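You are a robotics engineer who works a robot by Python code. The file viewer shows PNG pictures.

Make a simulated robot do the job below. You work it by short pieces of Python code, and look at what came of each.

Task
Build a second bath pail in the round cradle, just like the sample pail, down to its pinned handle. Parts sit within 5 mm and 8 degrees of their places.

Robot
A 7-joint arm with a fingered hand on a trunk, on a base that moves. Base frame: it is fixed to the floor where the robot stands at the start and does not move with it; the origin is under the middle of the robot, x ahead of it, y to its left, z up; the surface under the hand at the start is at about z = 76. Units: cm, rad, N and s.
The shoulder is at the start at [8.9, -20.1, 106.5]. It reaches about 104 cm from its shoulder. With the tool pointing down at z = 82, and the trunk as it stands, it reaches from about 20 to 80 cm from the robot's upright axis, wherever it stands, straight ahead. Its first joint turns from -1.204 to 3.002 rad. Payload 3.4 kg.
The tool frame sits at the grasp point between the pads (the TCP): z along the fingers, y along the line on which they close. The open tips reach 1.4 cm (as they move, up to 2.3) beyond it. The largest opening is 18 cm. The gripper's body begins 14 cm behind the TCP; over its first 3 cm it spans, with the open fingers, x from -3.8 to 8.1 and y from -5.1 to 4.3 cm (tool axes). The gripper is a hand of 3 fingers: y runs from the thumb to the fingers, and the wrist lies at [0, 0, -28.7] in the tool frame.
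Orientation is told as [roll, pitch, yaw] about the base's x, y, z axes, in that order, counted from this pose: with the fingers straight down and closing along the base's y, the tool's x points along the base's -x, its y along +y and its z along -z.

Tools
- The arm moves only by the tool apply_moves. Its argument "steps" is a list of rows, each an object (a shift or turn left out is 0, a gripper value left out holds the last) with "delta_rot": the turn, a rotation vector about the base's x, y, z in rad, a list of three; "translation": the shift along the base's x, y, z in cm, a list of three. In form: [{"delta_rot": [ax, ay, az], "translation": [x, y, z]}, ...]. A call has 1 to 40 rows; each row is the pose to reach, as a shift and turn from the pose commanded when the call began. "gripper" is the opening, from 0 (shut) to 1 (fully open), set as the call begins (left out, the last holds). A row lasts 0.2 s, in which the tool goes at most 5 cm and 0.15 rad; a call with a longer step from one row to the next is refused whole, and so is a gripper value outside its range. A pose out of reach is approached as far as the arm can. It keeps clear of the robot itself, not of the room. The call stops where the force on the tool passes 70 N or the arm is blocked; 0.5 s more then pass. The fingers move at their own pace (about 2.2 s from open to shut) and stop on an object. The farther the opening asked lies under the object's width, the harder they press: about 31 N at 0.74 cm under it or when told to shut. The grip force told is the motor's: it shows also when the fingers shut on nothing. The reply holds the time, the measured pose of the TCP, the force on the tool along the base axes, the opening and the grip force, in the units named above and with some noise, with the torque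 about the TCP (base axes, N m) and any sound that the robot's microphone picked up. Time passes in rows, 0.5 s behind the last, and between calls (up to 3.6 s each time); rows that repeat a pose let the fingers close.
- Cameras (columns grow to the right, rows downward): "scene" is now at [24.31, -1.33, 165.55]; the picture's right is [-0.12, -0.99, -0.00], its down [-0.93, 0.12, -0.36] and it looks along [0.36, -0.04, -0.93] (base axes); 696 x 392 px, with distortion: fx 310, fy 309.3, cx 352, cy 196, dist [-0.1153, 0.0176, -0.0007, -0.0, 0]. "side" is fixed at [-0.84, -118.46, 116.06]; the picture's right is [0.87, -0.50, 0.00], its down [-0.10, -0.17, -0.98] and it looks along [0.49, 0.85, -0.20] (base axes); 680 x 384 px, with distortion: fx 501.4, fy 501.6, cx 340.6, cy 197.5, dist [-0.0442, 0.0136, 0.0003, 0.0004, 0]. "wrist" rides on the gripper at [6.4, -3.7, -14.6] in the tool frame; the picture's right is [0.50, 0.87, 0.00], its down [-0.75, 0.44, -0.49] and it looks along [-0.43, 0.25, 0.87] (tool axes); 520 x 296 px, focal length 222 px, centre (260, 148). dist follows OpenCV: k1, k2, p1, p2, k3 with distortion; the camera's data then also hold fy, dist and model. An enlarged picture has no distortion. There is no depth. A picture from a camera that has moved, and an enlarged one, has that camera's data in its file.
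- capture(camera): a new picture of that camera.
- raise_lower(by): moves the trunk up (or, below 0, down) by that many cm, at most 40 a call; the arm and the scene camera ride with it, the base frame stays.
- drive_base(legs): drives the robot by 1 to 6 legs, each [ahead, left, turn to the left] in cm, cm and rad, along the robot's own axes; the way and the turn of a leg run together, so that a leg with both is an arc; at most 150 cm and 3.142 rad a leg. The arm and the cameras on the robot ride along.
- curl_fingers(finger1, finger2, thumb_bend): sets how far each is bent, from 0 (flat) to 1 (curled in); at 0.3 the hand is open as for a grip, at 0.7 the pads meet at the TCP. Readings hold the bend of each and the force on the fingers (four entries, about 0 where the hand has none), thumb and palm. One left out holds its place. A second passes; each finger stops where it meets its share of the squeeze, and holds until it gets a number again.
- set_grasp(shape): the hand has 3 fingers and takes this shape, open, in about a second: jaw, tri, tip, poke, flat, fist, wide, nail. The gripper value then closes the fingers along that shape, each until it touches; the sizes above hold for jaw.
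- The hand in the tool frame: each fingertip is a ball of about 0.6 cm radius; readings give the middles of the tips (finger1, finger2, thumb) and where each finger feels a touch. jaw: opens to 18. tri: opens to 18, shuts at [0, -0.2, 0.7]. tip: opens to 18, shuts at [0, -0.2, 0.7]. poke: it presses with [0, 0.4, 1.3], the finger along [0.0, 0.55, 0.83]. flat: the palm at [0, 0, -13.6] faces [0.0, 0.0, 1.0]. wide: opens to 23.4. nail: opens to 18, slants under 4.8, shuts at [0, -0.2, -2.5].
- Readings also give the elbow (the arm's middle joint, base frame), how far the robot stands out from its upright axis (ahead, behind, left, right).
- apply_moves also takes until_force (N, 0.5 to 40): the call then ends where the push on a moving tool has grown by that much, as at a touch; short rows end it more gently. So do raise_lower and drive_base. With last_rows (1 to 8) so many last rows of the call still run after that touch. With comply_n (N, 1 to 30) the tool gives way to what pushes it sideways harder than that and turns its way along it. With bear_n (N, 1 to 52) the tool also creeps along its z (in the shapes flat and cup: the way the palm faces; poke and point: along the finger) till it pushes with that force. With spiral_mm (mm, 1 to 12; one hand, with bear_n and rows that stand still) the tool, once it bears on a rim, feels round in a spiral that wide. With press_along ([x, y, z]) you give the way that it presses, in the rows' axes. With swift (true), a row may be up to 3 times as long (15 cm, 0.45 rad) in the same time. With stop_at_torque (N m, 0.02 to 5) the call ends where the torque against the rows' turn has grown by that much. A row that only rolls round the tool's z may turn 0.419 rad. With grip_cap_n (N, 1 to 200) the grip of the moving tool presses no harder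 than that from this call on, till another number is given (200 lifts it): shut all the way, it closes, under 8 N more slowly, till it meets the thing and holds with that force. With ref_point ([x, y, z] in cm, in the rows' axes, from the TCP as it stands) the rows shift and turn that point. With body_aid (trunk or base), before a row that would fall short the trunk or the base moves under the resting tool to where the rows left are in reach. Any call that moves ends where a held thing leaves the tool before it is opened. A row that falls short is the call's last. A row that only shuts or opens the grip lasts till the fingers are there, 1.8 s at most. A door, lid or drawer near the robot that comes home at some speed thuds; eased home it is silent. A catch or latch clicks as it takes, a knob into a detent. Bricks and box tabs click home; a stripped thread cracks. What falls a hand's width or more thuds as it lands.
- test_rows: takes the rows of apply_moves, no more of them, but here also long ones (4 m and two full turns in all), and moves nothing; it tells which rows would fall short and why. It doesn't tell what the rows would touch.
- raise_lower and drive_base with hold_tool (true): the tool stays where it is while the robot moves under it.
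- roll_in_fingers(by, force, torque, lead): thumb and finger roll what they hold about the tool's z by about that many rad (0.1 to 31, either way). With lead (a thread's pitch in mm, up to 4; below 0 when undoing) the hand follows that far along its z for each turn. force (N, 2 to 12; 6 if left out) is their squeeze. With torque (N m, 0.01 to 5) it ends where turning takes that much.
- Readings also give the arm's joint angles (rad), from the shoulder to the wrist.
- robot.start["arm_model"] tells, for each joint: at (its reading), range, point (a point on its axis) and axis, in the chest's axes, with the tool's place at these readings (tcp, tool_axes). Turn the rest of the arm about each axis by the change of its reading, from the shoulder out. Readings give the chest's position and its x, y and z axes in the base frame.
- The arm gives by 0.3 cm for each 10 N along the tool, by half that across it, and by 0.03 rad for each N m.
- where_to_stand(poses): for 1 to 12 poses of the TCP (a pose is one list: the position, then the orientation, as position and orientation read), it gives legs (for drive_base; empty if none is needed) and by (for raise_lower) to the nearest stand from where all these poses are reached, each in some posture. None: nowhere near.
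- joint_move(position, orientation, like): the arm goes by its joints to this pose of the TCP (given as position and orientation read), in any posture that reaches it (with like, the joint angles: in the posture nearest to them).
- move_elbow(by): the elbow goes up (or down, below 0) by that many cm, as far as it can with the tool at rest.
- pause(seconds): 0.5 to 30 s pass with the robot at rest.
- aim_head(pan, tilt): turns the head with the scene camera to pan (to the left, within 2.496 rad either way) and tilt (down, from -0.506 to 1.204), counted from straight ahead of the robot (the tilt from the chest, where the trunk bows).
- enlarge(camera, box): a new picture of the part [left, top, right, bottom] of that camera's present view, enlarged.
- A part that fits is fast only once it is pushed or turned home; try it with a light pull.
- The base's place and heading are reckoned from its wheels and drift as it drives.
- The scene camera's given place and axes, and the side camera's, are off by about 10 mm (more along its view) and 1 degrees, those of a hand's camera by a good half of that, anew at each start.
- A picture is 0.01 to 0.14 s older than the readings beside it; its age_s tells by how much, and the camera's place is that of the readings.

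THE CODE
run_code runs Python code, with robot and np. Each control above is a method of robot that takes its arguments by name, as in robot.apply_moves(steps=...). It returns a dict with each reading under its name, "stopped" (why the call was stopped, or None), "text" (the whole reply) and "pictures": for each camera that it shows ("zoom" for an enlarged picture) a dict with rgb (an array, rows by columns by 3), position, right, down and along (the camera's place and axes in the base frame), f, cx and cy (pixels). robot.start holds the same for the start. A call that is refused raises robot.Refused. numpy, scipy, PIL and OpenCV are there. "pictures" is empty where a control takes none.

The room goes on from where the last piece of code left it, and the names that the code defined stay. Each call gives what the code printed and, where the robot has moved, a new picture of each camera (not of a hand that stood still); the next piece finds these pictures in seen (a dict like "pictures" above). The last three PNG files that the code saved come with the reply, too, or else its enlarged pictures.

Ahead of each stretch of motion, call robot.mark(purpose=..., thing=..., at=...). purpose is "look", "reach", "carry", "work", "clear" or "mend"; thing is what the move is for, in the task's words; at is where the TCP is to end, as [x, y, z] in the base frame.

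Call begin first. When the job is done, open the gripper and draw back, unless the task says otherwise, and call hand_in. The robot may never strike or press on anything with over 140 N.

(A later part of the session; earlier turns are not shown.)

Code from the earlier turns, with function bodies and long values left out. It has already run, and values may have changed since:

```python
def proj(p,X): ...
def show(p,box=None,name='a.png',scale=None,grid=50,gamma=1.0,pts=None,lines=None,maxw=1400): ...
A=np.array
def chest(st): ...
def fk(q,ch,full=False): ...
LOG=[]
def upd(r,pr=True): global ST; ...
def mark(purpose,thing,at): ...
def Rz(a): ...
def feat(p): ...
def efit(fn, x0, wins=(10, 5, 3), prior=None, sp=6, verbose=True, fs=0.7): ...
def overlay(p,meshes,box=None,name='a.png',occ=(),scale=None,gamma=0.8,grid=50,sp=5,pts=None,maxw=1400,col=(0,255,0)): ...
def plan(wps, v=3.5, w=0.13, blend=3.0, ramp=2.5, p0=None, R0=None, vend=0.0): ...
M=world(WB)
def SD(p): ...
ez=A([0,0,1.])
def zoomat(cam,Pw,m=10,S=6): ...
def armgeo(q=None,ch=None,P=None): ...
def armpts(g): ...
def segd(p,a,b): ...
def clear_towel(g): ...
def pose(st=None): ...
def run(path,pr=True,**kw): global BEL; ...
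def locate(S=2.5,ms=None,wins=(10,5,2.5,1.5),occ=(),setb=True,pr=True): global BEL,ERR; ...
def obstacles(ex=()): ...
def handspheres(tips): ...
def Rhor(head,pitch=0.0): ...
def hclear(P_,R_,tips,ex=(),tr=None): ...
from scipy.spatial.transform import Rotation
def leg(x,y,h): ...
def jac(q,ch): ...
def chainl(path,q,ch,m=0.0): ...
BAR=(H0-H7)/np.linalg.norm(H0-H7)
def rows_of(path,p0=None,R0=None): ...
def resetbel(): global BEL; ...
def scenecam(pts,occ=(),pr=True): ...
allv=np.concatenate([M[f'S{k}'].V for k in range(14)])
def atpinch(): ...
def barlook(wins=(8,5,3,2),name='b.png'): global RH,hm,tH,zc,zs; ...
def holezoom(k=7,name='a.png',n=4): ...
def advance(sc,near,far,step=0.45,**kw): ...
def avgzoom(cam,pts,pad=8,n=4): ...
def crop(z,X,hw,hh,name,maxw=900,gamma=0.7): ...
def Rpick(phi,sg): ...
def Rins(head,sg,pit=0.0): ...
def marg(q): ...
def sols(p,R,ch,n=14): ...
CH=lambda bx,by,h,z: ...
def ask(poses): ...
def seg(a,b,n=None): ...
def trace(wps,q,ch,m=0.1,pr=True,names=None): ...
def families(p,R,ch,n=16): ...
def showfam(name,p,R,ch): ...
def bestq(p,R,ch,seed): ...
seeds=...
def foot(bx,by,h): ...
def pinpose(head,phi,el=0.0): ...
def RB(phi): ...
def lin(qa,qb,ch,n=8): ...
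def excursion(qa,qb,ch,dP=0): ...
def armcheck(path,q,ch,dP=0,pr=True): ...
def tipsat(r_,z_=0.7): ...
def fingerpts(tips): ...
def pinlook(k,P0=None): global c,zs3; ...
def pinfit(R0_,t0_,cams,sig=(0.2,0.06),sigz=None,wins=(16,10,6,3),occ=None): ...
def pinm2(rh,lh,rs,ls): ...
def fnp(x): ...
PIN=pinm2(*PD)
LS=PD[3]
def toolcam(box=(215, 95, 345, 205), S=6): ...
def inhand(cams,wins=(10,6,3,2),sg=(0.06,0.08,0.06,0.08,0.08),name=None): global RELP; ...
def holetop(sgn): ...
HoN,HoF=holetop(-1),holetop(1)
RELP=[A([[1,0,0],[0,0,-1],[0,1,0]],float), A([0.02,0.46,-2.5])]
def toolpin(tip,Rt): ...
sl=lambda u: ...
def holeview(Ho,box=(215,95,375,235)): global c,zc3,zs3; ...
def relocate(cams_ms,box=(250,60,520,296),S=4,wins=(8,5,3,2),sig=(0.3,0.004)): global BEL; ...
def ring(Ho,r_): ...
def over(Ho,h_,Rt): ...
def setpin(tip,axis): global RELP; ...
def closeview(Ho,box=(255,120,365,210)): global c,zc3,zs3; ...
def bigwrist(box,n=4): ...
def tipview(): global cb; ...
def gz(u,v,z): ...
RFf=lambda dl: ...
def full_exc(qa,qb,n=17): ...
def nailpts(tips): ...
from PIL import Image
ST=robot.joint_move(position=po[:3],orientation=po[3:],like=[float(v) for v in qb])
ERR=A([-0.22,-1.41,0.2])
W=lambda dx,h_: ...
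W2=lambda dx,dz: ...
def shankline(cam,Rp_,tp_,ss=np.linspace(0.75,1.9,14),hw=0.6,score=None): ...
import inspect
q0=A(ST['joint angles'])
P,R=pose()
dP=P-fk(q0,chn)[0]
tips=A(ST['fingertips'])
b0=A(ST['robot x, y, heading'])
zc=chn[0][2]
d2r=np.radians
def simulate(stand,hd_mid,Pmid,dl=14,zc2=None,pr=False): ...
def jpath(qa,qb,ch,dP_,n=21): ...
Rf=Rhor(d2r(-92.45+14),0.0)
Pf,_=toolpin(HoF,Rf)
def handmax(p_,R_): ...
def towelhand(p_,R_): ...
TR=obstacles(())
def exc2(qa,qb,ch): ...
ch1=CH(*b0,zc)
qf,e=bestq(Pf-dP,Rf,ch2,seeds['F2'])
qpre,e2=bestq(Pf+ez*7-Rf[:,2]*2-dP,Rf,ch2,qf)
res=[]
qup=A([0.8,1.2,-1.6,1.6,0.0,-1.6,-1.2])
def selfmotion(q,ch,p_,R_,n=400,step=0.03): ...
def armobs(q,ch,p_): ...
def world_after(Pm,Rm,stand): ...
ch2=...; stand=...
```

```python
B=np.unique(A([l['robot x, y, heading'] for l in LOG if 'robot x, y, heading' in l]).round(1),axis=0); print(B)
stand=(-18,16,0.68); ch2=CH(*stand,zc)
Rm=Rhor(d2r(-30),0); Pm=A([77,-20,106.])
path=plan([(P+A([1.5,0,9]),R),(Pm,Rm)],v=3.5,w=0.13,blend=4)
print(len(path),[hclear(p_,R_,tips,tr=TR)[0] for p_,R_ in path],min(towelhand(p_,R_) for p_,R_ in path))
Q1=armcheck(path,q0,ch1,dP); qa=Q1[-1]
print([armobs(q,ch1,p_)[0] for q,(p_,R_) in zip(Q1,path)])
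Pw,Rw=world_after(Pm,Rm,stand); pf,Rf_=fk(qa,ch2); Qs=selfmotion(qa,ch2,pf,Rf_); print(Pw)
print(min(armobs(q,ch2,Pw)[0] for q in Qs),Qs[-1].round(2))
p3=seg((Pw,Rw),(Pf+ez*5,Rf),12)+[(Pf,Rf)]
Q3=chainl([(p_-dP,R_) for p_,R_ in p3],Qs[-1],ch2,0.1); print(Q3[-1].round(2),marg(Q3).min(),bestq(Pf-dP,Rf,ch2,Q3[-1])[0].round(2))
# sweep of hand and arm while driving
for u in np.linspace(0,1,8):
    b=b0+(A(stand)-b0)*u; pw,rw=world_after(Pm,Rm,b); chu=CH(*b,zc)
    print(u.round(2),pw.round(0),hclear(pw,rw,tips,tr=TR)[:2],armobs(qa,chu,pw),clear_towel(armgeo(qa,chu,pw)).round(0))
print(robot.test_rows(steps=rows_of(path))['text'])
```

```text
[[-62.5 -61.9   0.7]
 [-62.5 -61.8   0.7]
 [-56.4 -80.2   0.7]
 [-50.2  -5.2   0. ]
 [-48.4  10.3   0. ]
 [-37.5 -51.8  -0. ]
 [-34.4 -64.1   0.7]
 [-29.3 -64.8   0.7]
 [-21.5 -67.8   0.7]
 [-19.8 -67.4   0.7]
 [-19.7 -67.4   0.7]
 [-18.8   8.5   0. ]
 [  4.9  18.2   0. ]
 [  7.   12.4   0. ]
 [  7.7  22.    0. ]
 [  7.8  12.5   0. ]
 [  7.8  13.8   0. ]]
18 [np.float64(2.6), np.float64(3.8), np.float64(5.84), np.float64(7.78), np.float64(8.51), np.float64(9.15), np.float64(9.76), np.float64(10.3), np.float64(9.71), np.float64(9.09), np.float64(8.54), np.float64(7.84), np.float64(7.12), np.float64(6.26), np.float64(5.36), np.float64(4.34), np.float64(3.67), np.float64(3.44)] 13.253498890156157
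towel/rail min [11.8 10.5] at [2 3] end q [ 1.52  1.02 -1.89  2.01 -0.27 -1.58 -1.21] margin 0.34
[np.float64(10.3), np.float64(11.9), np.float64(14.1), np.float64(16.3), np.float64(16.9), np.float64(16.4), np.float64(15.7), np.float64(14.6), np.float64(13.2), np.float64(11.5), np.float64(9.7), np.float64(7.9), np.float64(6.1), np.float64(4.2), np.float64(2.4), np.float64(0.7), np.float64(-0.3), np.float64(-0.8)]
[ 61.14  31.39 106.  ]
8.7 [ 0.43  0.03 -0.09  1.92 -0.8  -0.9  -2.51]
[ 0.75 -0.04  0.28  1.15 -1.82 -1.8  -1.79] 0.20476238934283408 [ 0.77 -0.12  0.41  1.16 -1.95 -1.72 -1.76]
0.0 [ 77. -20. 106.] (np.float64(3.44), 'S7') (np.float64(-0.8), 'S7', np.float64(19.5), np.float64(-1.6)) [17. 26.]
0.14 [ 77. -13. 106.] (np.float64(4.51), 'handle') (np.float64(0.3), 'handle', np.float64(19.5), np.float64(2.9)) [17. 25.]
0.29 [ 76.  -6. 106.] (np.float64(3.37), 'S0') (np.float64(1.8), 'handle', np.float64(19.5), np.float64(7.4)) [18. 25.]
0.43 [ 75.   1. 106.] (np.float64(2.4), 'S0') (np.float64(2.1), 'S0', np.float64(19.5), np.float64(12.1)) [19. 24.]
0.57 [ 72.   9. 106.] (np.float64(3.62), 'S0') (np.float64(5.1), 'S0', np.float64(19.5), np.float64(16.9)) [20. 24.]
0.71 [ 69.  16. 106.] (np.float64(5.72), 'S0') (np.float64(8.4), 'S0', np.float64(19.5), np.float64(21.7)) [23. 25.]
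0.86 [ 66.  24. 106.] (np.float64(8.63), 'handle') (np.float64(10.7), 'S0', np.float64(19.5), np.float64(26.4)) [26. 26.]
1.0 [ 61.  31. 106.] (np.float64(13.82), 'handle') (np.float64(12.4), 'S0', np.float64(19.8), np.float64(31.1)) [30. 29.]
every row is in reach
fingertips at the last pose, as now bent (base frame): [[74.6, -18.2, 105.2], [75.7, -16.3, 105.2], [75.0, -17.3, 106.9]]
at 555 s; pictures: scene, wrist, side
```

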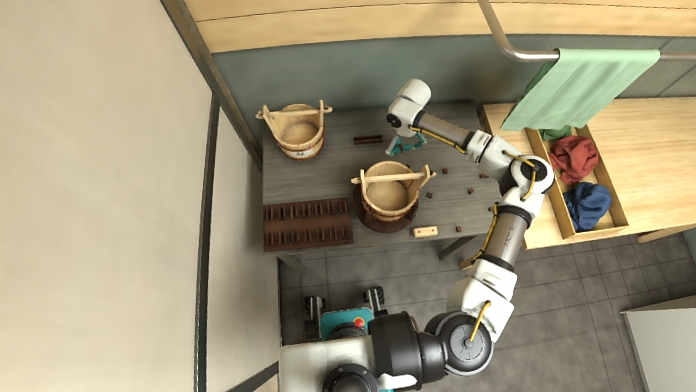

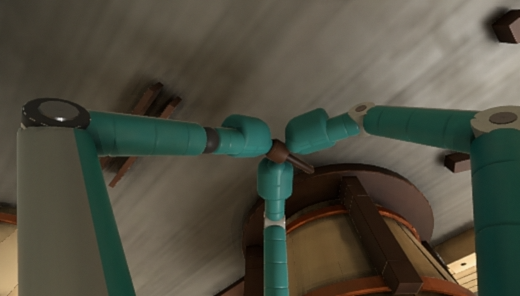

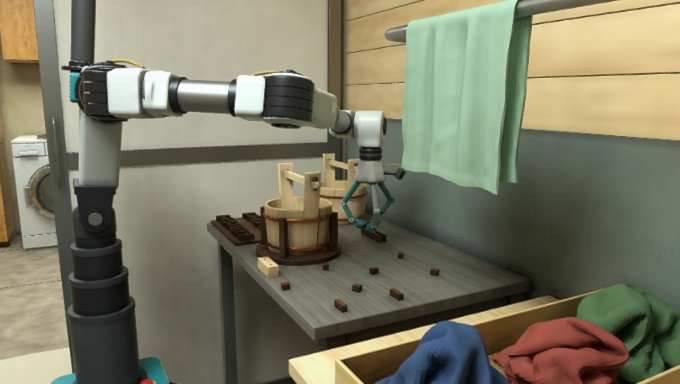

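```python
def railhand(p_,R_):
    X,r=handmax(p_,R_); return min(min(segd(x,[64,-26.5,130],[95,-27,130]),segd(x,[64,-26.5,130],[62,-90,130]))-rr-1.4 for x,rr in zip(X,r))
for Pm,pt in [((77,-19,111),10),((77,-19,113),3),((77,-19,112),6)]:
    Rm=Rhor(d2r(-30),d2r(pt)); Pm=A(Pm,float)
    path=plan([(P+A([1.5,0,9]),R),(Pm,Rm)],v=3.5,w=0.13,blend=4)
    print(len(path),min(hclear(p_,R_,tips,tr=TR)[0] for p_,R_ in path[2:]),min(towelhand(p_,R_) for p_,R_ in path),min(railhand(p_,R_) for p_,R_ in path))
    Q1=armcheck(path,q0,ch1,dP); qa=Q1[-1]
    print('arm',min(armobs(q,ch1,p_)[0] for q,(p_,R_) in zip(Q1,path)))
    Pw,Rw=world_after(Pm,Rm,stand); pf,Rf_=fk(qa,ch2); Qs=selfmotion(qa,ch2,pf,Rf_); print(Pw)
    print('swing',min(armobs(q,ch2,Pw)[0] for q in Qs),Qs[-1].round(2),marg(Qs).min())
    p3=seg((Pw,Rw),(Pf+ez*5,Rf),12)+[(Pf,Rf)]
    Q3=chainl([(p_-dP,R_) for p_,R_ in p3],Qs[-1],ch2,0.1); print(Q3[-1].round(2),marg(Q3).min())
    o=[]
    for u in np.linspace(0,1,8):
        b=b0+(A(stand)-b0)*u; pw,rw=world_after(Pm,Rm,b); chu=CH(*b,zc)
        o.append((hclear(pw,rw,tips,tr=TR)[0],armobs(qa,chu,pw)[0]))
    print('drive',np.min(o,0))
```

```text
17 5.78 14.529929748280042 11.9305012332267
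towel/rail min [11.8 10.4] at [2 3] end q [ 1.7   1.03 -1.84  2.12  0.08 -1.58 -1.35] margin 0.34
arm 8.1
[ 60.52  32.17 111.  ]
swing 8.2 [ 0.64  0.03 -0.14  1.99 -0.61 -1.3  -2.71] 0.29301346552709484
[ 0.73  0.06  0.12  1.15 -1.67 -1.91 -1.81] 0.10002597344397213
drive [10.32  7.9 ]
18 5.73 14.350207406144902 11.804785150325614
towel/rail min [11.8 10.5] at [2 3] end q [ 1.67  1.03 -1.85  2.1  -0.07 -1.6  -1.33] margin 0.32
arm 6.6
[ 60.52  32.17 113.  ]
swing 8.4 [ 0.6   0.02 -0.12  1.99 -0.69 -1.14 -2.68] 0.3199049603868387
[ 0.73  0.02  0.18  1.15 -1.73 -1.87 -1.8 ] 0.13966012842287712
drive [10.42  6.4 ]
18 5.61 14.435207466014132 11.92401847707256
towel/rail min [11.8 10.5] at [2 3] end q [ 1.68  1.03 -1.85  2.11 -0.01 -1.59 -1.34] margin 0.33
arm 7.1
[ 60.52  32.17 112.  ]
swing 8.3 [ 0.61  0.03 -0.14  1.99 -0.65 -1.21 -2.68] 0.31791980069385506
[ 0.73  0.05  0.13  1.15 -1.68 -1.9  -1.81] 0.10808152911869384
drive [10.34  6.9 ]
at 555 s; pictures: none, as the robot has not moved
```

```python
Rm=Rhor(d2r(-30),d2r(3)); Pm=A([77,-19,113.])
path=plan([(P+A([1.5,0,9]),R),(Pm,Rm)],v=3.5,w=0.13,blend=4)
mark('carry','second pin',Pf)
run(path)
print(ST['text'][-700:])
```

```text
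t 559.0 stop None 
 pos [77.31, -17.39, 112.9] ori [-1.515, -0.022, 1.062] F [1.0, 0.3, -1.6] M [0.02, 0.01, 0.03] w 1.22 gf 4.3 
 tips [[1.15, 0.58, -2.5], [-0.91, 0.62, -2.56], [-0.05, -1.14, -2.62]] ff [2.7, 3.1, 0.2, 0.1, 2.0, 0.0] 
 q [1.667, 1.023, -1.847, 2.101, -0.079, -1.59, -1.318] elbow [32.15, -33.17, 116.88]
 extra {'touch': [[0.56, 0.51, -2.53], [-0.58, 0.46, -2.61], [0.06, -0.61, -2.58]], "joints allow a turn about the tool's z of": [6.109, -2.094]}
h: 1.22
finger_force: 4.3
shape: nail
bend: [0.72, 0.73, 0.48]
finger forces: [2.7, 3.1, 0.2, 0.1, 2.0, 0.0]
fingertips: [[1.15, 0.58, -2.5], [-0.91, 0.62, -2.56], [-0.05, -1.14, -2.62]]
touch: [[0.56, 0.51, -2.53], [-0.58, 0.46, -2.61], [0.06, -0.61, -2.58]]
joint angles: [1.667, 1.023, -1.847, 2.101, -0.079, -1.59, -1.318]
elbow: [32.15, -33.17, 116.88]
joints allow a turn about the tool's z of: [6.109, -2.094]
trunk travel left (down, up): [-28.3, 25.9]
robot x, y, heading: [4.91, 18.18, 0.001]
stands out: [72.5, 26.7, 26.5, 59.5]
chest position: [7.98, 17.59, 117.57]
chest axes: [[0.9959, 0.0008, -0.0907], [-0.0004, 1.0, 0.0048], [0.0907, -0.0048, 0.9959]]
head pan, tilt: [-0.122, 1.196]
at 559 s; pictures: scene, wrist, side
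```

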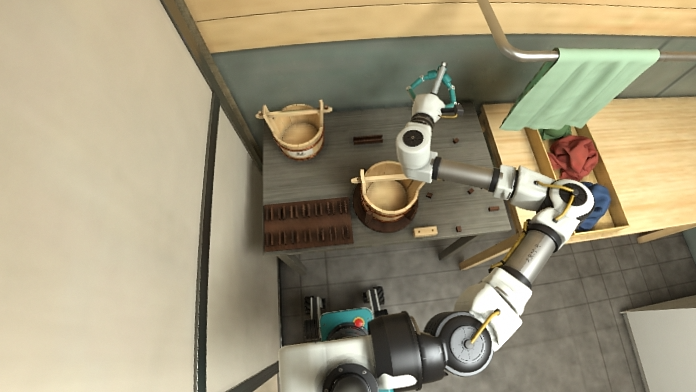

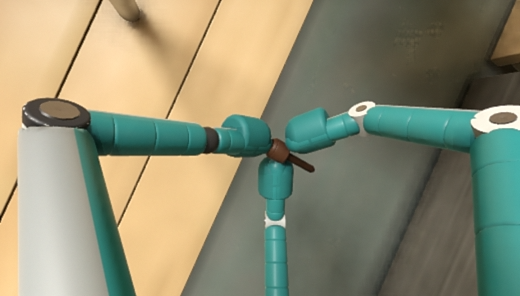

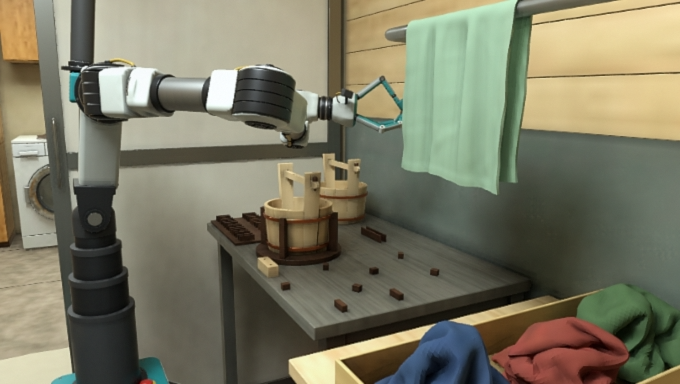

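```python
lg=leg(*stand); print(lg)
Pb,Rb=pose(); bprev=A(ST['robot x, y, heading'])
mark('carry','second pin',Pf)
r=robot.drive_base(legs=[lg]); upd(r); resetbel()
print(ST['robot x, y, heading'],pose()[0].round(2),ST['chest position'])
```

```text
[-22.76, 5.71, 0.679]
t 561.6 stop None 
 pos [61.15, 32.55, 112.69] ori [-1.516, -0.022, 1.724] F [-0.3, -0.9, 0.4] M [-0.02, -0.04, 0.0] w 1.2 gf 3.9 
 tips [[1.15, 0.58, -2.5], [-1.12, 0.58, -2.59], [0.09, -1.09, -2.54]] ff [2.9, 3.0, 0.0, 0.0, 1.9, 0.1] 
 q [1.665, 1.025, -1.847, 2.1, -0.079, -1.588, -1.318] elbow [35.13, -7.82, 116.6]
 extra {'touch': [[0.64, 0.48, -2.51], [-0.61, 0.42, -2.65], [-0.01, -0.7, -2.44]]}
[-18.27, 16.01, 0.666] [ 60.93  31.14 112.89] [-15.06, 17.53, 117.56]
at 562 s; pictures: scene, wrist, side
```

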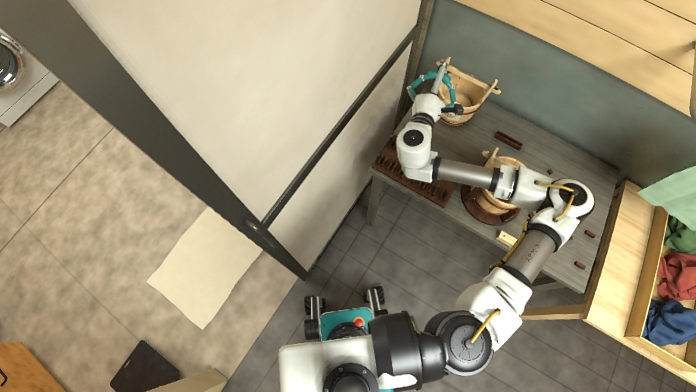

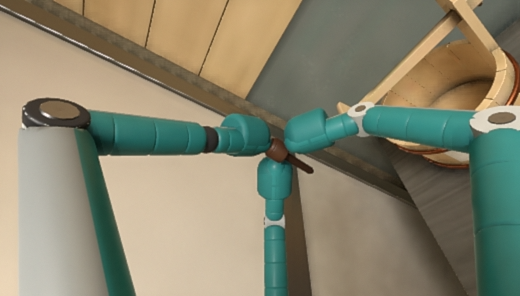

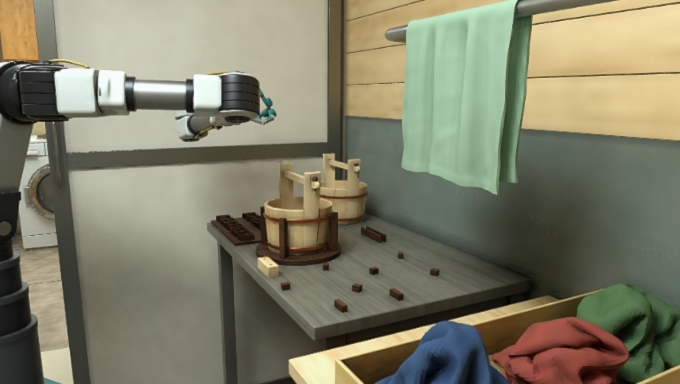

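```python
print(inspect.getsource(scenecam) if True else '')
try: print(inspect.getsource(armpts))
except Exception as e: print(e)
out=locate(setb=False)
q1=A(ST['joint angles']); ch2=chest(ST); P,R=pose(); tips=A(ST['fingertips'])
g=armgeo(q1,ch2,P); ap=armpts(g)
sd=SD(seen['side']); from PIL import ImageDraw
im=Image.fromarray(seen['side']['rgb']).resize((1360,768)); dr=ImageDraw.Draw(im)
for p_,r_ in ap:
    u=proj(sd,A(p_)[None])[0]*2; k=r_*sd['f']/((A(p_)-A(sd['position']))@A(sd['along']))*2
    dr.ellipse([u[0]-k,u[1]-k,u[0]+k,u[1]+k],outline=(255,0,0))
im.crop((0,60,800,560)).save('b.png')
pf,Rf_=fk(q1,ch2); Qs=selfmotion(q1,ch2,pf,Rf_)
for q in Qs[::len(Qs)//8].tolist()+[Qs[-1].tolist()]:
    q=A(q); print('     ',q.round(2),fk(q,ch2,True)[2][3].round(0),armobs(q,ch2,P))
```

```text
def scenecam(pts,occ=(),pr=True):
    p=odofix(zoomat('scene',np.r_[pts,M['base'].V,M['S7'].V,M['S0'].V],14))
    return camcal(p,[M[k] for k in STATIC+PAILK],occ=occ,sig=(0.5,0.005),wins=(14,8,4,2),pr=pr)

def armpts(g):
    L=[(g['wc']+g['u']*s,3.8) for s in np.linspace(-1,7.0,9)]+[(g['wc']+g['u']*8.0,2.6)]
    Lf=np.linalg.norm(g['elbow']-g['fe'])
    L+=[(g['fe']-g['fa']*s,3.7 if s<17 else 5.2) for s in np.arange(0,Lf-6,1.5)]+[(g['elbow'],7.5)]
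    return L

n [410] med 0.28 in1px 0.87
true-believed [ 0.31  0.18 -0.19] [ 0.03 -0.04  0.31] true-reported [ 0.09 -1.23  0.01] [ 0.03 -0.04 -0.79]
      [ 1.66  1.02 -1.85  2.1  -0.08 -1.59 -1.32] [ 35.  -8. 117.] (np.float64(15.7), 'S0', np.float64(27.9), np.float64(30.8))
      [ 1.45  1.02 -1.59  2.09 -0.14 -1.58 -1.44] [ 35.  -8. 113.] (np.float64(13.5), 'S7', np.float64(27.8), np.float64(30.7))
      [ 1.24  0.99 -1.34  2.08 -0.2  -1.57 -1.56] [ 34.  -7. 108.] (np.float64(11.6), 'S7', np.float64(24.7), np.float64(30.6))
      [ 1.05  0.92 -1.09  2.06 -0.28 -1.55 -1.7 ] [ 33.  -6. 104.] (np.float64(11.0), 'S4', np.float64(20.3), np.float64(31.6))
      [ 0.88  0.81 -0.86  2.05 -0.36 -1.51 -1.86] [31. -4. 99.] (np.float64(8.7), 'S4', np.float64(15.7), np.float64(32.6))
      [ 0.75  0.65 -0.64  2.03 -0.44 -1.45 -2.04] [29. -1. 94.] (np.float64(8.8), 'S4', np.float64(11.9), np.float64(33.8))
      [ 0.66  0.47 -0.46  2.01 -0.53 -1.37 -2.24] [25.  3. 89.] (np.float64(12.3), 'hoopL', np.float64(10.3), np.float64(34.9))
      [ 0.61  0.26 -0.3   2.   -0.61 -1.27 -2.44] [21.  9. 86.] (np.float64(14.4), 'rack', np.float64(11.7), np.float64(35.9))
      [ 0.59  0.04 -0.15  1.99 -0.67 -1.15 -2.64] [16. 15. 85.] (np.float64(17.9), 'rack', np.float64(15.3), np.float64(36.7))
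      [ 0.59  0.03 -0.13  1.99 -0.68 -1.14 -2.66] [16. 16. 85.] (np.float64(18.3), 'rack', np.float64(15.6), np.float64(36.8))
at 562 s; pictures: b.png
```

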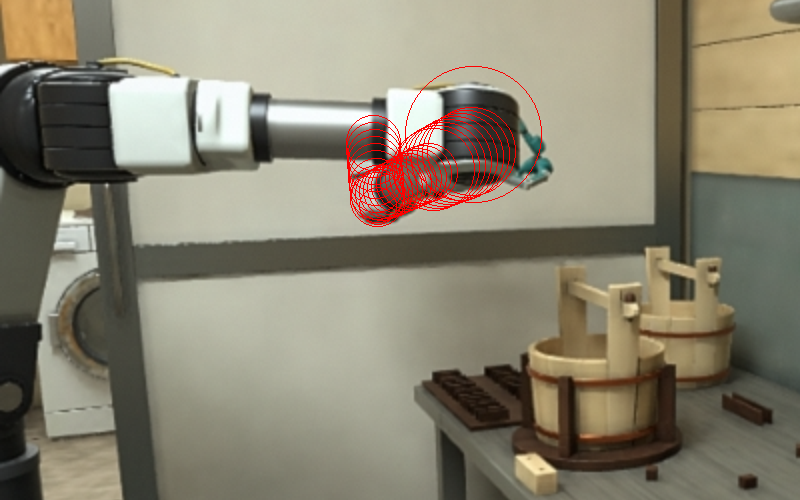

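```python
ERR=A([0.09,-1.23,0.15]); HERR=d2r(-0.8); resetbel()
mark('carry','second pin',Pf)
r=robot.move_elbow(by=-32); upd(r); resetbel(); print(r['text'][-500:]); print(pose()[0].round(2))
```

```text
t 564.5 stop None 
 pos [61.12, 32.56, 112.73] ori [-1.516, -0.021, 1.725] F [-0.7, 0.6, -0.2] M [0.01, 0.02, -0.01] w 1.17 gf 3.8 
 tips [[0.96, 0.59, -2.5], [-1.07, 0.66, -2.5], [0.09, -1.09, -2.54]] ff [2.2, 2.5, 0.1, 0.1, 2.0, 0.0] 
 q [0.602, 0.216, -0.264, 2.0, -0.62, -1.246, -2.482] elbow [19.6, 10.14, 86.19]
 extra {'touch': [[0.52, 0.48, -2.5], [-0.74, 0.42, -2.48], [0.03, -0.74, -2.5]]}
.5], [-1.07, 0.66, -2.5], [0.09, -1.09, -2.54]]
touch: [[0.52, 0.48, -2.5], [-0.74, 0.42, -2.48], [0.03, -0.74, -2.5]]
joint angles: [0.602, 0.216, -0.264, 2.0, -0.62, -1.246, -2.482]
elbow: [19.6, 10.14, 86.19]
trunk travel left (down, up): [-28.3, 25.9]
robot x, y, heading: [-18.27, 16.01, 0.666]
stands out: [72.6, 27.8, 27.0, 38.6]
chest position: [-15.21, 17.51, 117.67]
chest axes: [[0.785, 0.6128, -0.0907], [-0.6151, 0.7885, 0.0033], [0.0736, 0.0532, 0.9959]]
head pan, tilt: [-0.122, 1.196]
[ 61.21  31.33 112.88]
at 565 s; pictures: scene, wrist, side
```

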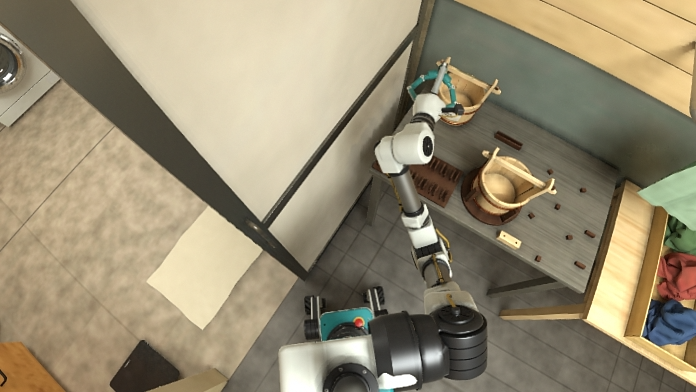

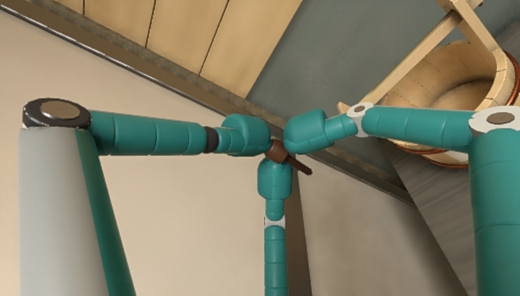

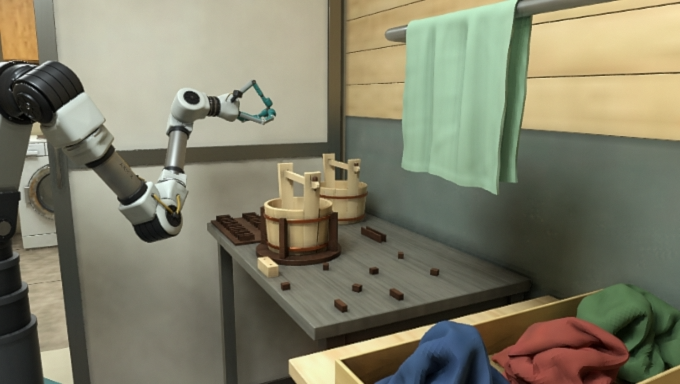

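```python
P,R=pose()
cbw2=bigwrist((245,115,335,190))
overlay(cbw2,[PIN.moved(R@RELP[0],P+R@RELP[1])],name='a.png',maxw=1000,gamma=0.6,grid=10000,sp=7)
m=PIN.moved(R@RELP[0],P+R@RELP[1]); T=A(ST['fingertips'])@R.T+P
zs3=avgzoom('side',T,10,4); h=proj(zs3,T.mean(0)[None])[0]
overlay(zs3,[m],box=(max(0,int(h[0]-90)),max(0,int(h[1]-70)),int(h[0]+90),int(h[1]+90)),name='b.png',maxw=1000,grid=10000,gamma=0.7,pts=T,sp=5)
zc3=zoomat('scene',T,14,6); h=proj(zc3,T.mean(0)[None])[0]
show(zc3,box=(max(0,int(h[0]-90)),max(0,int(h[1]-90)),int(h[0]+90),int(h[1]+90)),name='c.png',maxw=900,grid=10000,gamma=0.7)
```

```text
a.png box [0, 0, 540, 450] scale 1.852
b.png box [254, 130, 434, 290] scale 5.556
c.png box [297, 140, 477, 320] scale 5.000
at 565 s; pictures: a.png, b.png, c.png
```

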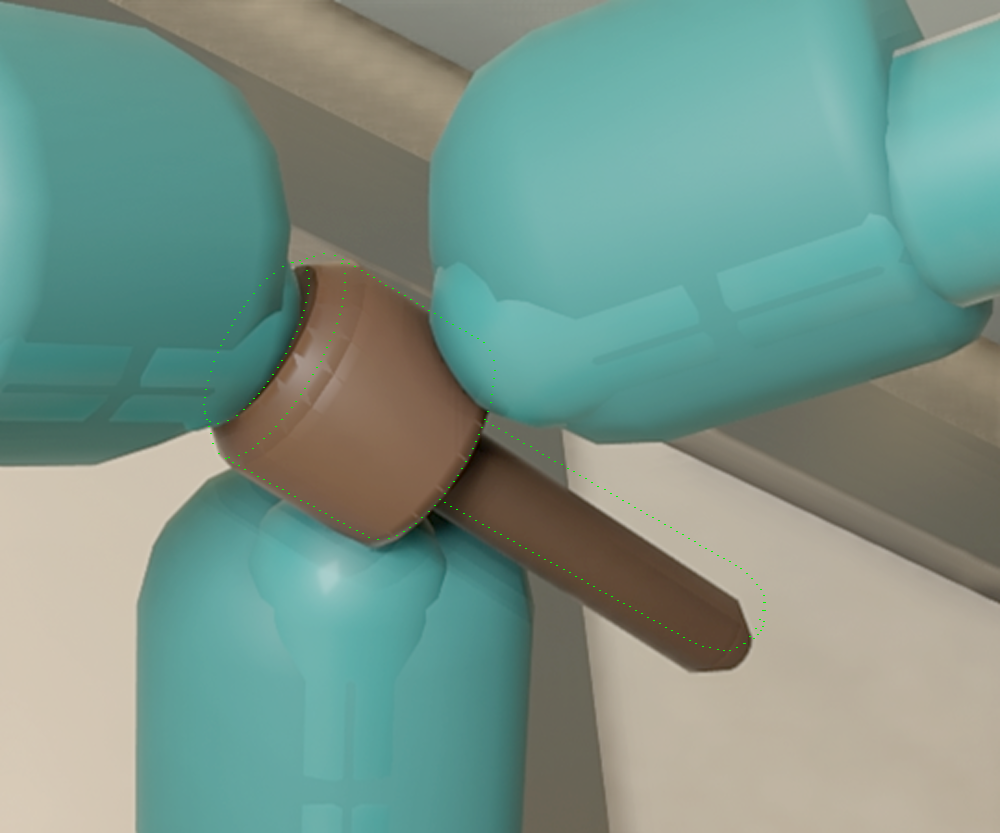

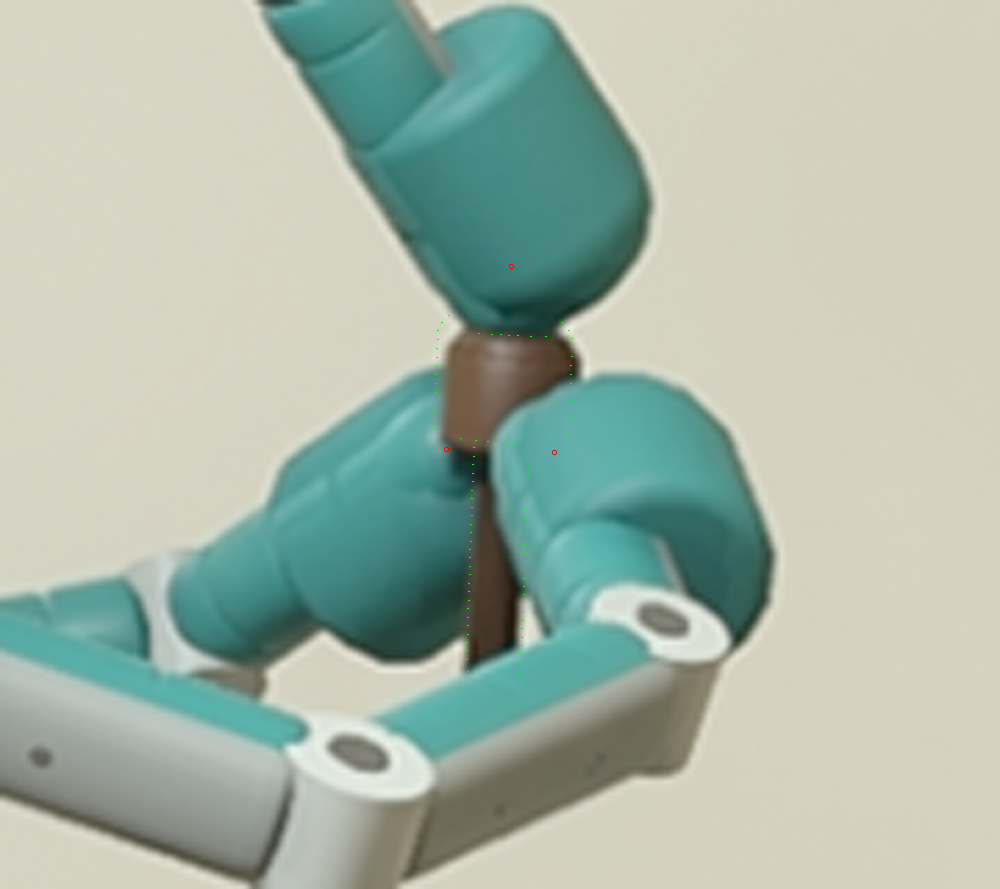

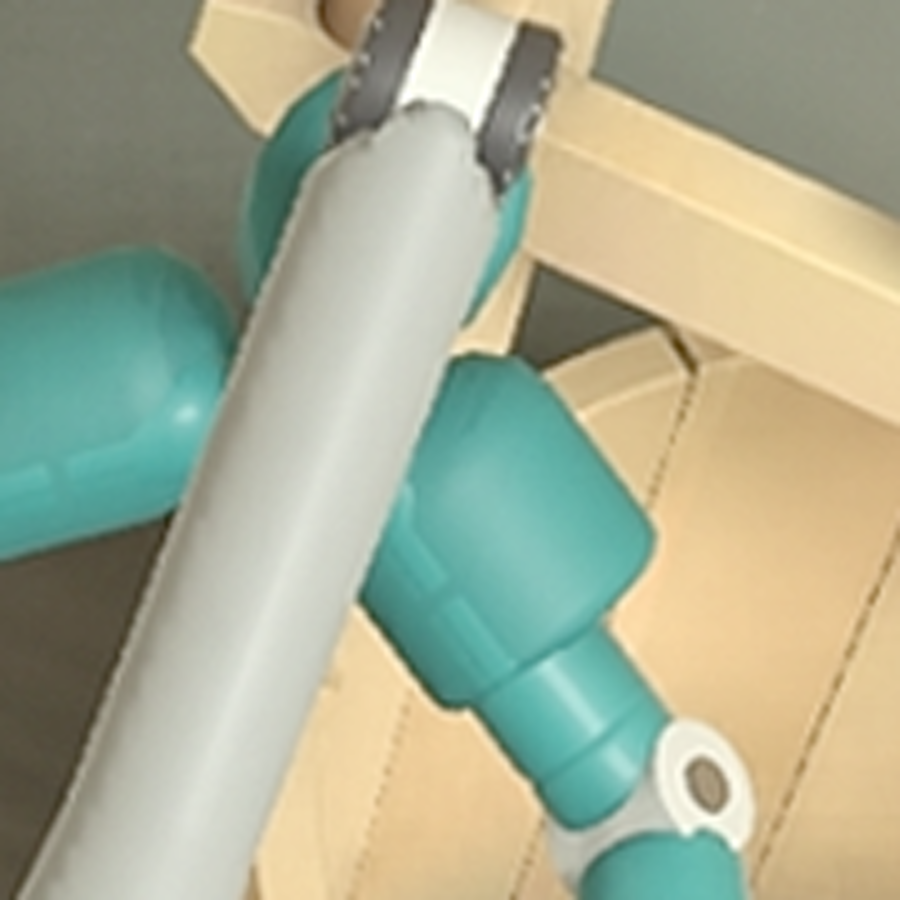

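```python
def inhand2(cw,others,sg=(0.06,0.08,0.03,0.08,0.12),wins=(14,8,4,2),name=None,so=0.3):
    global RELP
    P,R=pose(); R0_,t0_=RELP
    def rel(x):
        Q=Rotation.from_rotvec([x[3],0,x[4]]).as_matrix(); return Q@R0_,t0_+x[:3]
    def fn(x):
        Rr,tr=rel(x); L=[(cw,[PIN.moved(R@Rr,P+R@tr)],())]
        for i,cc in enumerate(others): L.append((cc,[PIN.moved(R@Rr,P+R@tr+x[5+3*i:8+3*i])],()))
        return L
    for cc in [cw]+others: feat(cc)
    x=efit(fn,np.zeros(5+3*len(others)),wins,prior=lambda x:x/np.r_[sg,[so]*3*len(others)],sp=3,verbose=True)
    RELP=list(rel(x)); a=RELP[0][:,2]
    print('pin origin',RELP[1].round(2),'axis',a.round(3),'tip',(RELP[1]-a*LS).round(2),x[5:].round(2))
    return fn(x)
setpin([-0.3,2.85,-2.43],[0.12,-1,-0.035])
L=inhand2(cbw2,[zs3])
overlay(cbw2,L[0][1],name='a.png',maxw=1000,gamma=0.6,grid=10000,sp=7)
h=proj(zs3,T.mean(0)[None])[0]
overlay(zs3,L[1][1],box=(max(0,int(h[0]-60)),max(0,int(h[1]-40)),int(h[0]+60),int(h[1]+70)),name='b.png',maxw=1000,grid=10000,gamma=0.7,sp=3)
print(R.T@A(zs3['right']))
```

```text
n [196, 0] med 0.48 in1px 0.78
pin origin [-0.09  0.53 -2.47] axis [ 0.1  -0.99 -0.02] tip [-0.34  2.9  -2.43] [0. 0. 0.]
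a.png box [0, 0, 540, 450] scale 1.852
b.png box [284, 160, 404, 270] scale 8.333
[ 0.61 -0.06  0.79]
at 565 s; pictures: a.png, b.png
```

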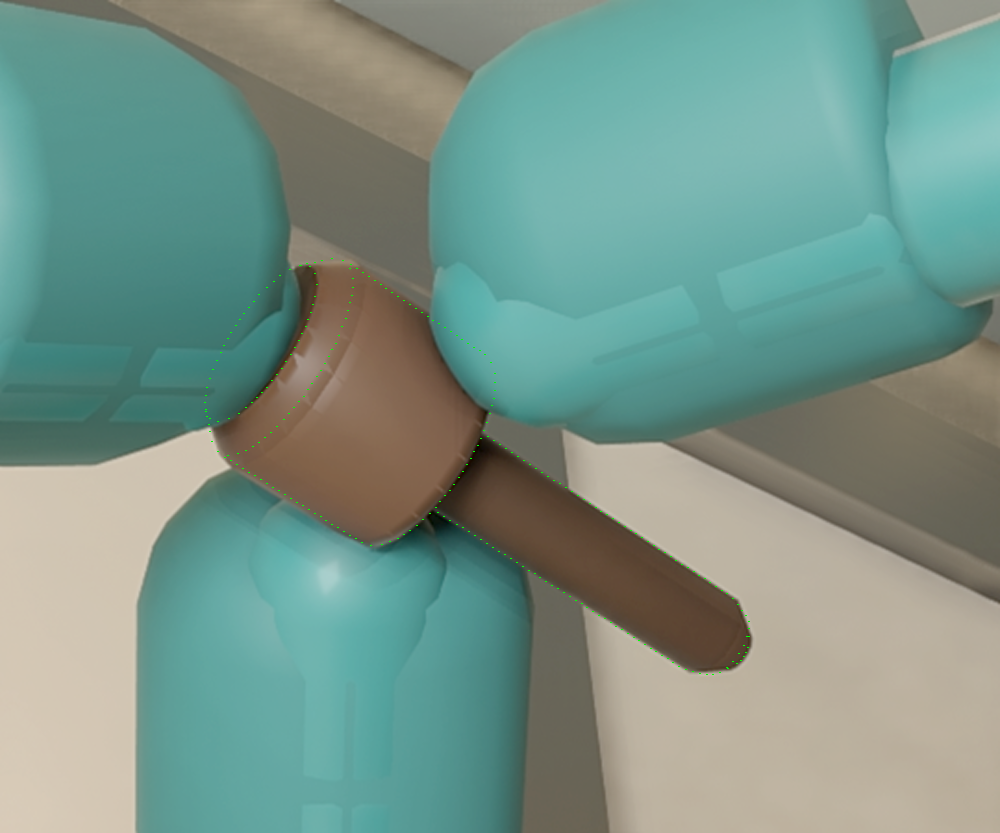

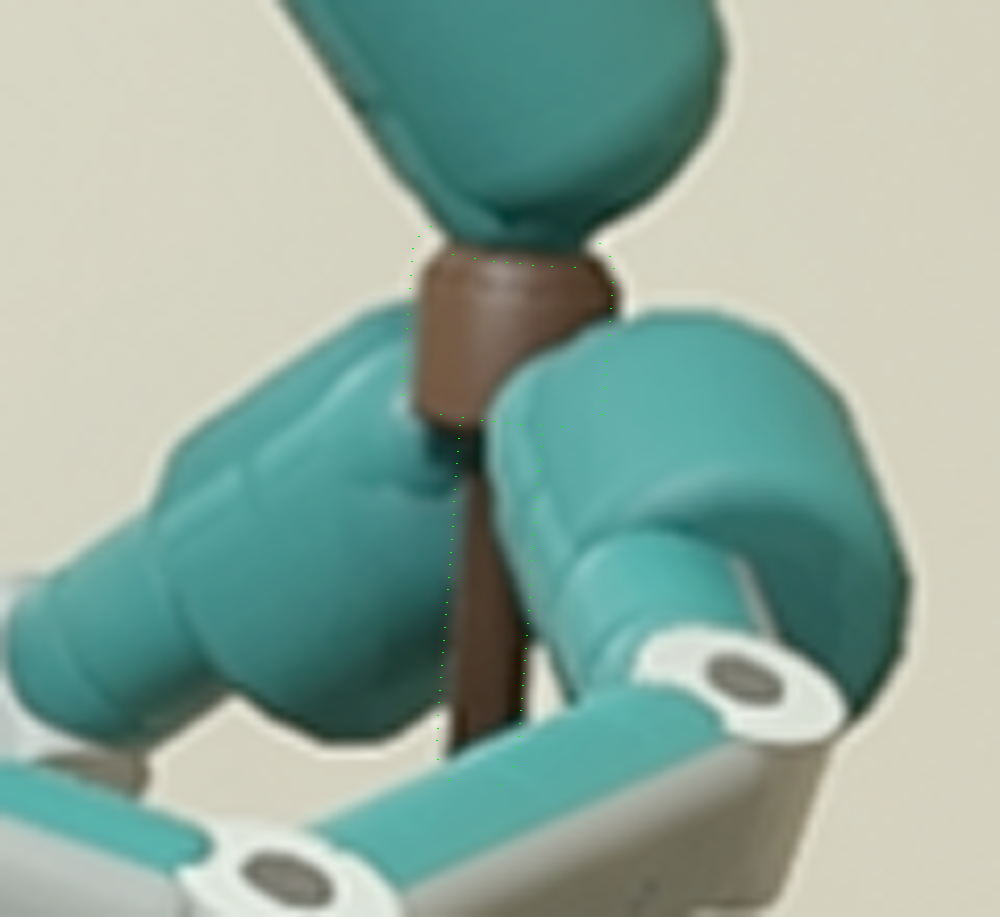

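```python
def Rpin(head,lean=2.0,frac=1.0):
    R0_=Rhor(head,0.0); a=R0_@RELP[0][:,2]; d=ez+np.tan(d2r(lean))*A(BAR); d/=np.linalg.norm(d)
    v=np.cross(a,d); return Rotation.from_rotvec(v/np.linalg.norm(v)*np.arcsin(np.linalg.norm(v))*frac).as_matrix()@R0_
BARv=A(BAR,float)
for dl in [10,14,18]:
    Rt=Rpin(d2r(-92.45+dl))
    print(dl,[hclear(*over(HoF,h_,Rt),tips,tr=TR)[:2] for h_ in [2,1,0.4,0,-0.5,-1,-1.4]],bestq(over(HoF,0,Rt)[0]-(P-fk(q1,ch2)[0]),Rt,ch2,A([0.75,-0.04,0.28,1.15,-1.82,-1.8,-1.79]))[0].round(2))
Rt=Rpin(d2r(-92.45+15))
q1=A(ST['joint angles']); ch2=chest(ST); P,R=pose(); dP=P-fk(q1,ch2)[0]
Pa,_=toolpin(HoF+ez*2.0+BARv*1.0,Rt)
path=plan([(Pa+A([0,1.5,3.5]),Rt),(Pa,Rt)],v=3.0,w=0.11,blend=2.5)
print(len(path),Pa,[hclear(p_,R_,tips,tr=TR)[0] for p_,R_ in path])
Q_=armcheck(path,q1,ch2,dP); print([armobs(q,ch2,p_) for q,(p_,R_) in zip(Q_,path)][::3]); print(Q_[::3].round(2))
print(robot.test_rows(steps=rows_of(path+[over(HoF,-1.4,Rt)]))['text'])
```

```text
10 [(np.float64(1.75), 'S0'), (np.float64(1.03), 'S0'), (np.float64(0.64), 'S0'), (np.float64(0.4), 'S0'), (np.float64(0.27), 'S0'), (np.float64(0.28), 'S0'), (np.float64(0.3), 'S0')] [ 0.82 -0.15  0.48  1.09 -2.04 -1.75 -1.83]
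14 [(np.float64(1.66), 'S0'), (np.float64(0.92), 'S0'), (np.float64(0.55), 'S0'), (np.float64(0.32), 'S0'), (np.float64(0.18), 'S0'), (np.float64(0.2), 'S0'), (np.float64(0.22), 'S0')] [ 0.76 -0.12  0.38  1.17 -1.95 -1.72 -1.88]
18 [(np.float64(1.57), 'S0'), (np.float64(0.79), 'S0'), (np.float64(0.44), 'S0'), (np.float64(0.24), 'S0'), (np.float64(0.1), 'S0'), (np.float64(0.11), 'S0'), (np.float64(0.14), 'S0')] [ 0.7  -0.1   0.3   1.24 -1.88 -1.7  -1.93]
18 [ 54.5    6.73 101.81] [np.float64(17.68), np.float64(17.17), np.float64(16.48), np.float64(15.85), np.float64(15.33), np.float64(14.88), np.float64(14.3), np.float64(13.47), np.float64(12.52), np.float64(11.57), np.float64(10.5), np.float64(9.42), np.float64(8.36), np.float64(7.31), np.float64(6.28), np.float64(4.4), np.float64(2.82), np.float64(2.25)]
towel/rail min [55.3 58.4] at [0 0] end q [ 0.75  0.04  0.09  1.17 -1.7  -1.9  -1.97] margin 0.1
[(np.float64(14.9), 'rack', np.float64(12.3), np.float64(36.9)), (np.float64(15.8), 'rack', np.float64(13.2), np.float64(40.0)), (np.float64(15.6), 'rack', np.float64(13.2), np.float64(42.7)), (np.float64(14.4), 'rack', np.float64(12.2), np.float64(44.0)), (np.float64(12.2), 'railN30', np.float64(11.0), np.float64(43.3)), (np.float64(9.8), 'railN31', np.float64(10.0), np.float64(40.1))]
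[[ 0.61  0.2  -0.27  1.99 -0.66 -1.27 -2.47]
 [ 0.62  0.15 -0.29  1.9  -0.94 -1.4  -2.38]
 [ 0.65  0.11 -0.29  1.75 -1.18 -1.56 -2.29]
 [ 0.69  0.1  -0.26  1.57 -1.36 -1.73 -2.2 ]
 [ 0.75  0.12 -0.19  1.36 -1.48 -1.9  -2.12]
 [ 0.78  0.04  0.07  1.17 -1.72 -1.91 -2.01]]
every row is in reach
fingertips at the last pose, as now bent (base frame): [[53.1, 9.0, 97.8], [55.2, 9.4, 97.5], [54.3, 9.2, 99.3]]
at 565 s; pictures: scene, wrist, side
```

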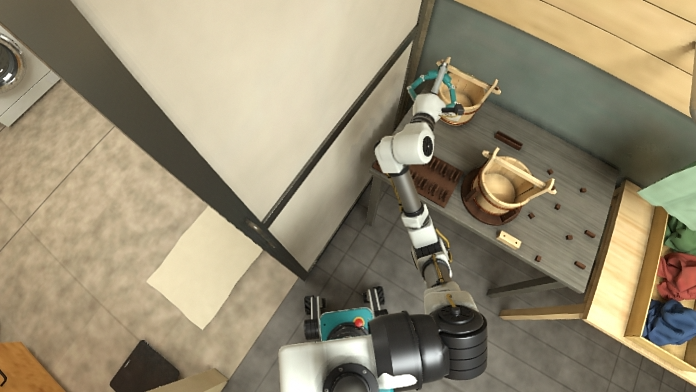

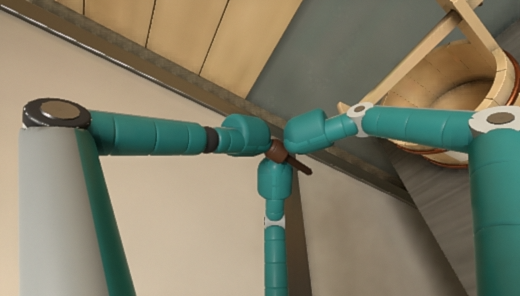

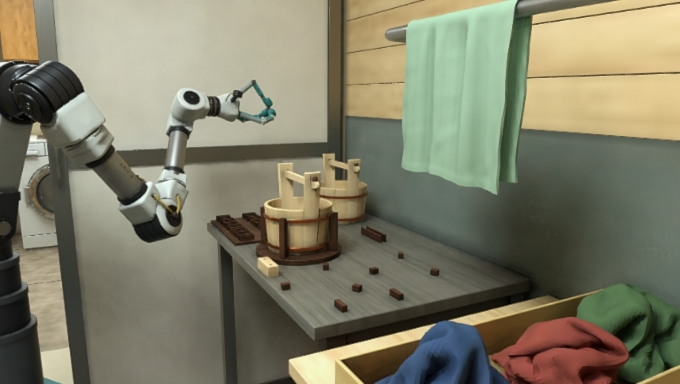

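```python
zc3=scenecam(np.r_[allv,M['handle'].V],pr=True); ZREF=zc3
h=proj(zc3,HoF[None])[0]; print(h,zc3['rgb'].shape,A(zc3['position']).round(1))
overlay(zc3,[M['handle'],M['S0']],box=(max(0,int(h[0]-50)),max(0,int(h[1]-50)),int(h[0]+60),int(h[1]+50)),name='c.png',maxw=1000,grid=10000,gamma=1.0,sp=4,pts=ring(HoF,0.34)[::3])
overlay(zc3,[M['handle'],M['S0'],M['S7'],M['pinN']],name='b.png',maxw=1100,grid=10000,sp=4)
```

```text
n [2017] med 0.42 in1px 0.80
cam shift [ 0.12  0.07 -0.09] [-0.04  0.11 -0.17]
[252.12 133.02] (704, 832, 3) [ -6.7  22.  177.4]
c.png box [202, 83, 312, 183] scale 9.091
b.png box [0, 0, 832, 704] scale 1.322
at 565 s; pictures: c.png, b.png
```

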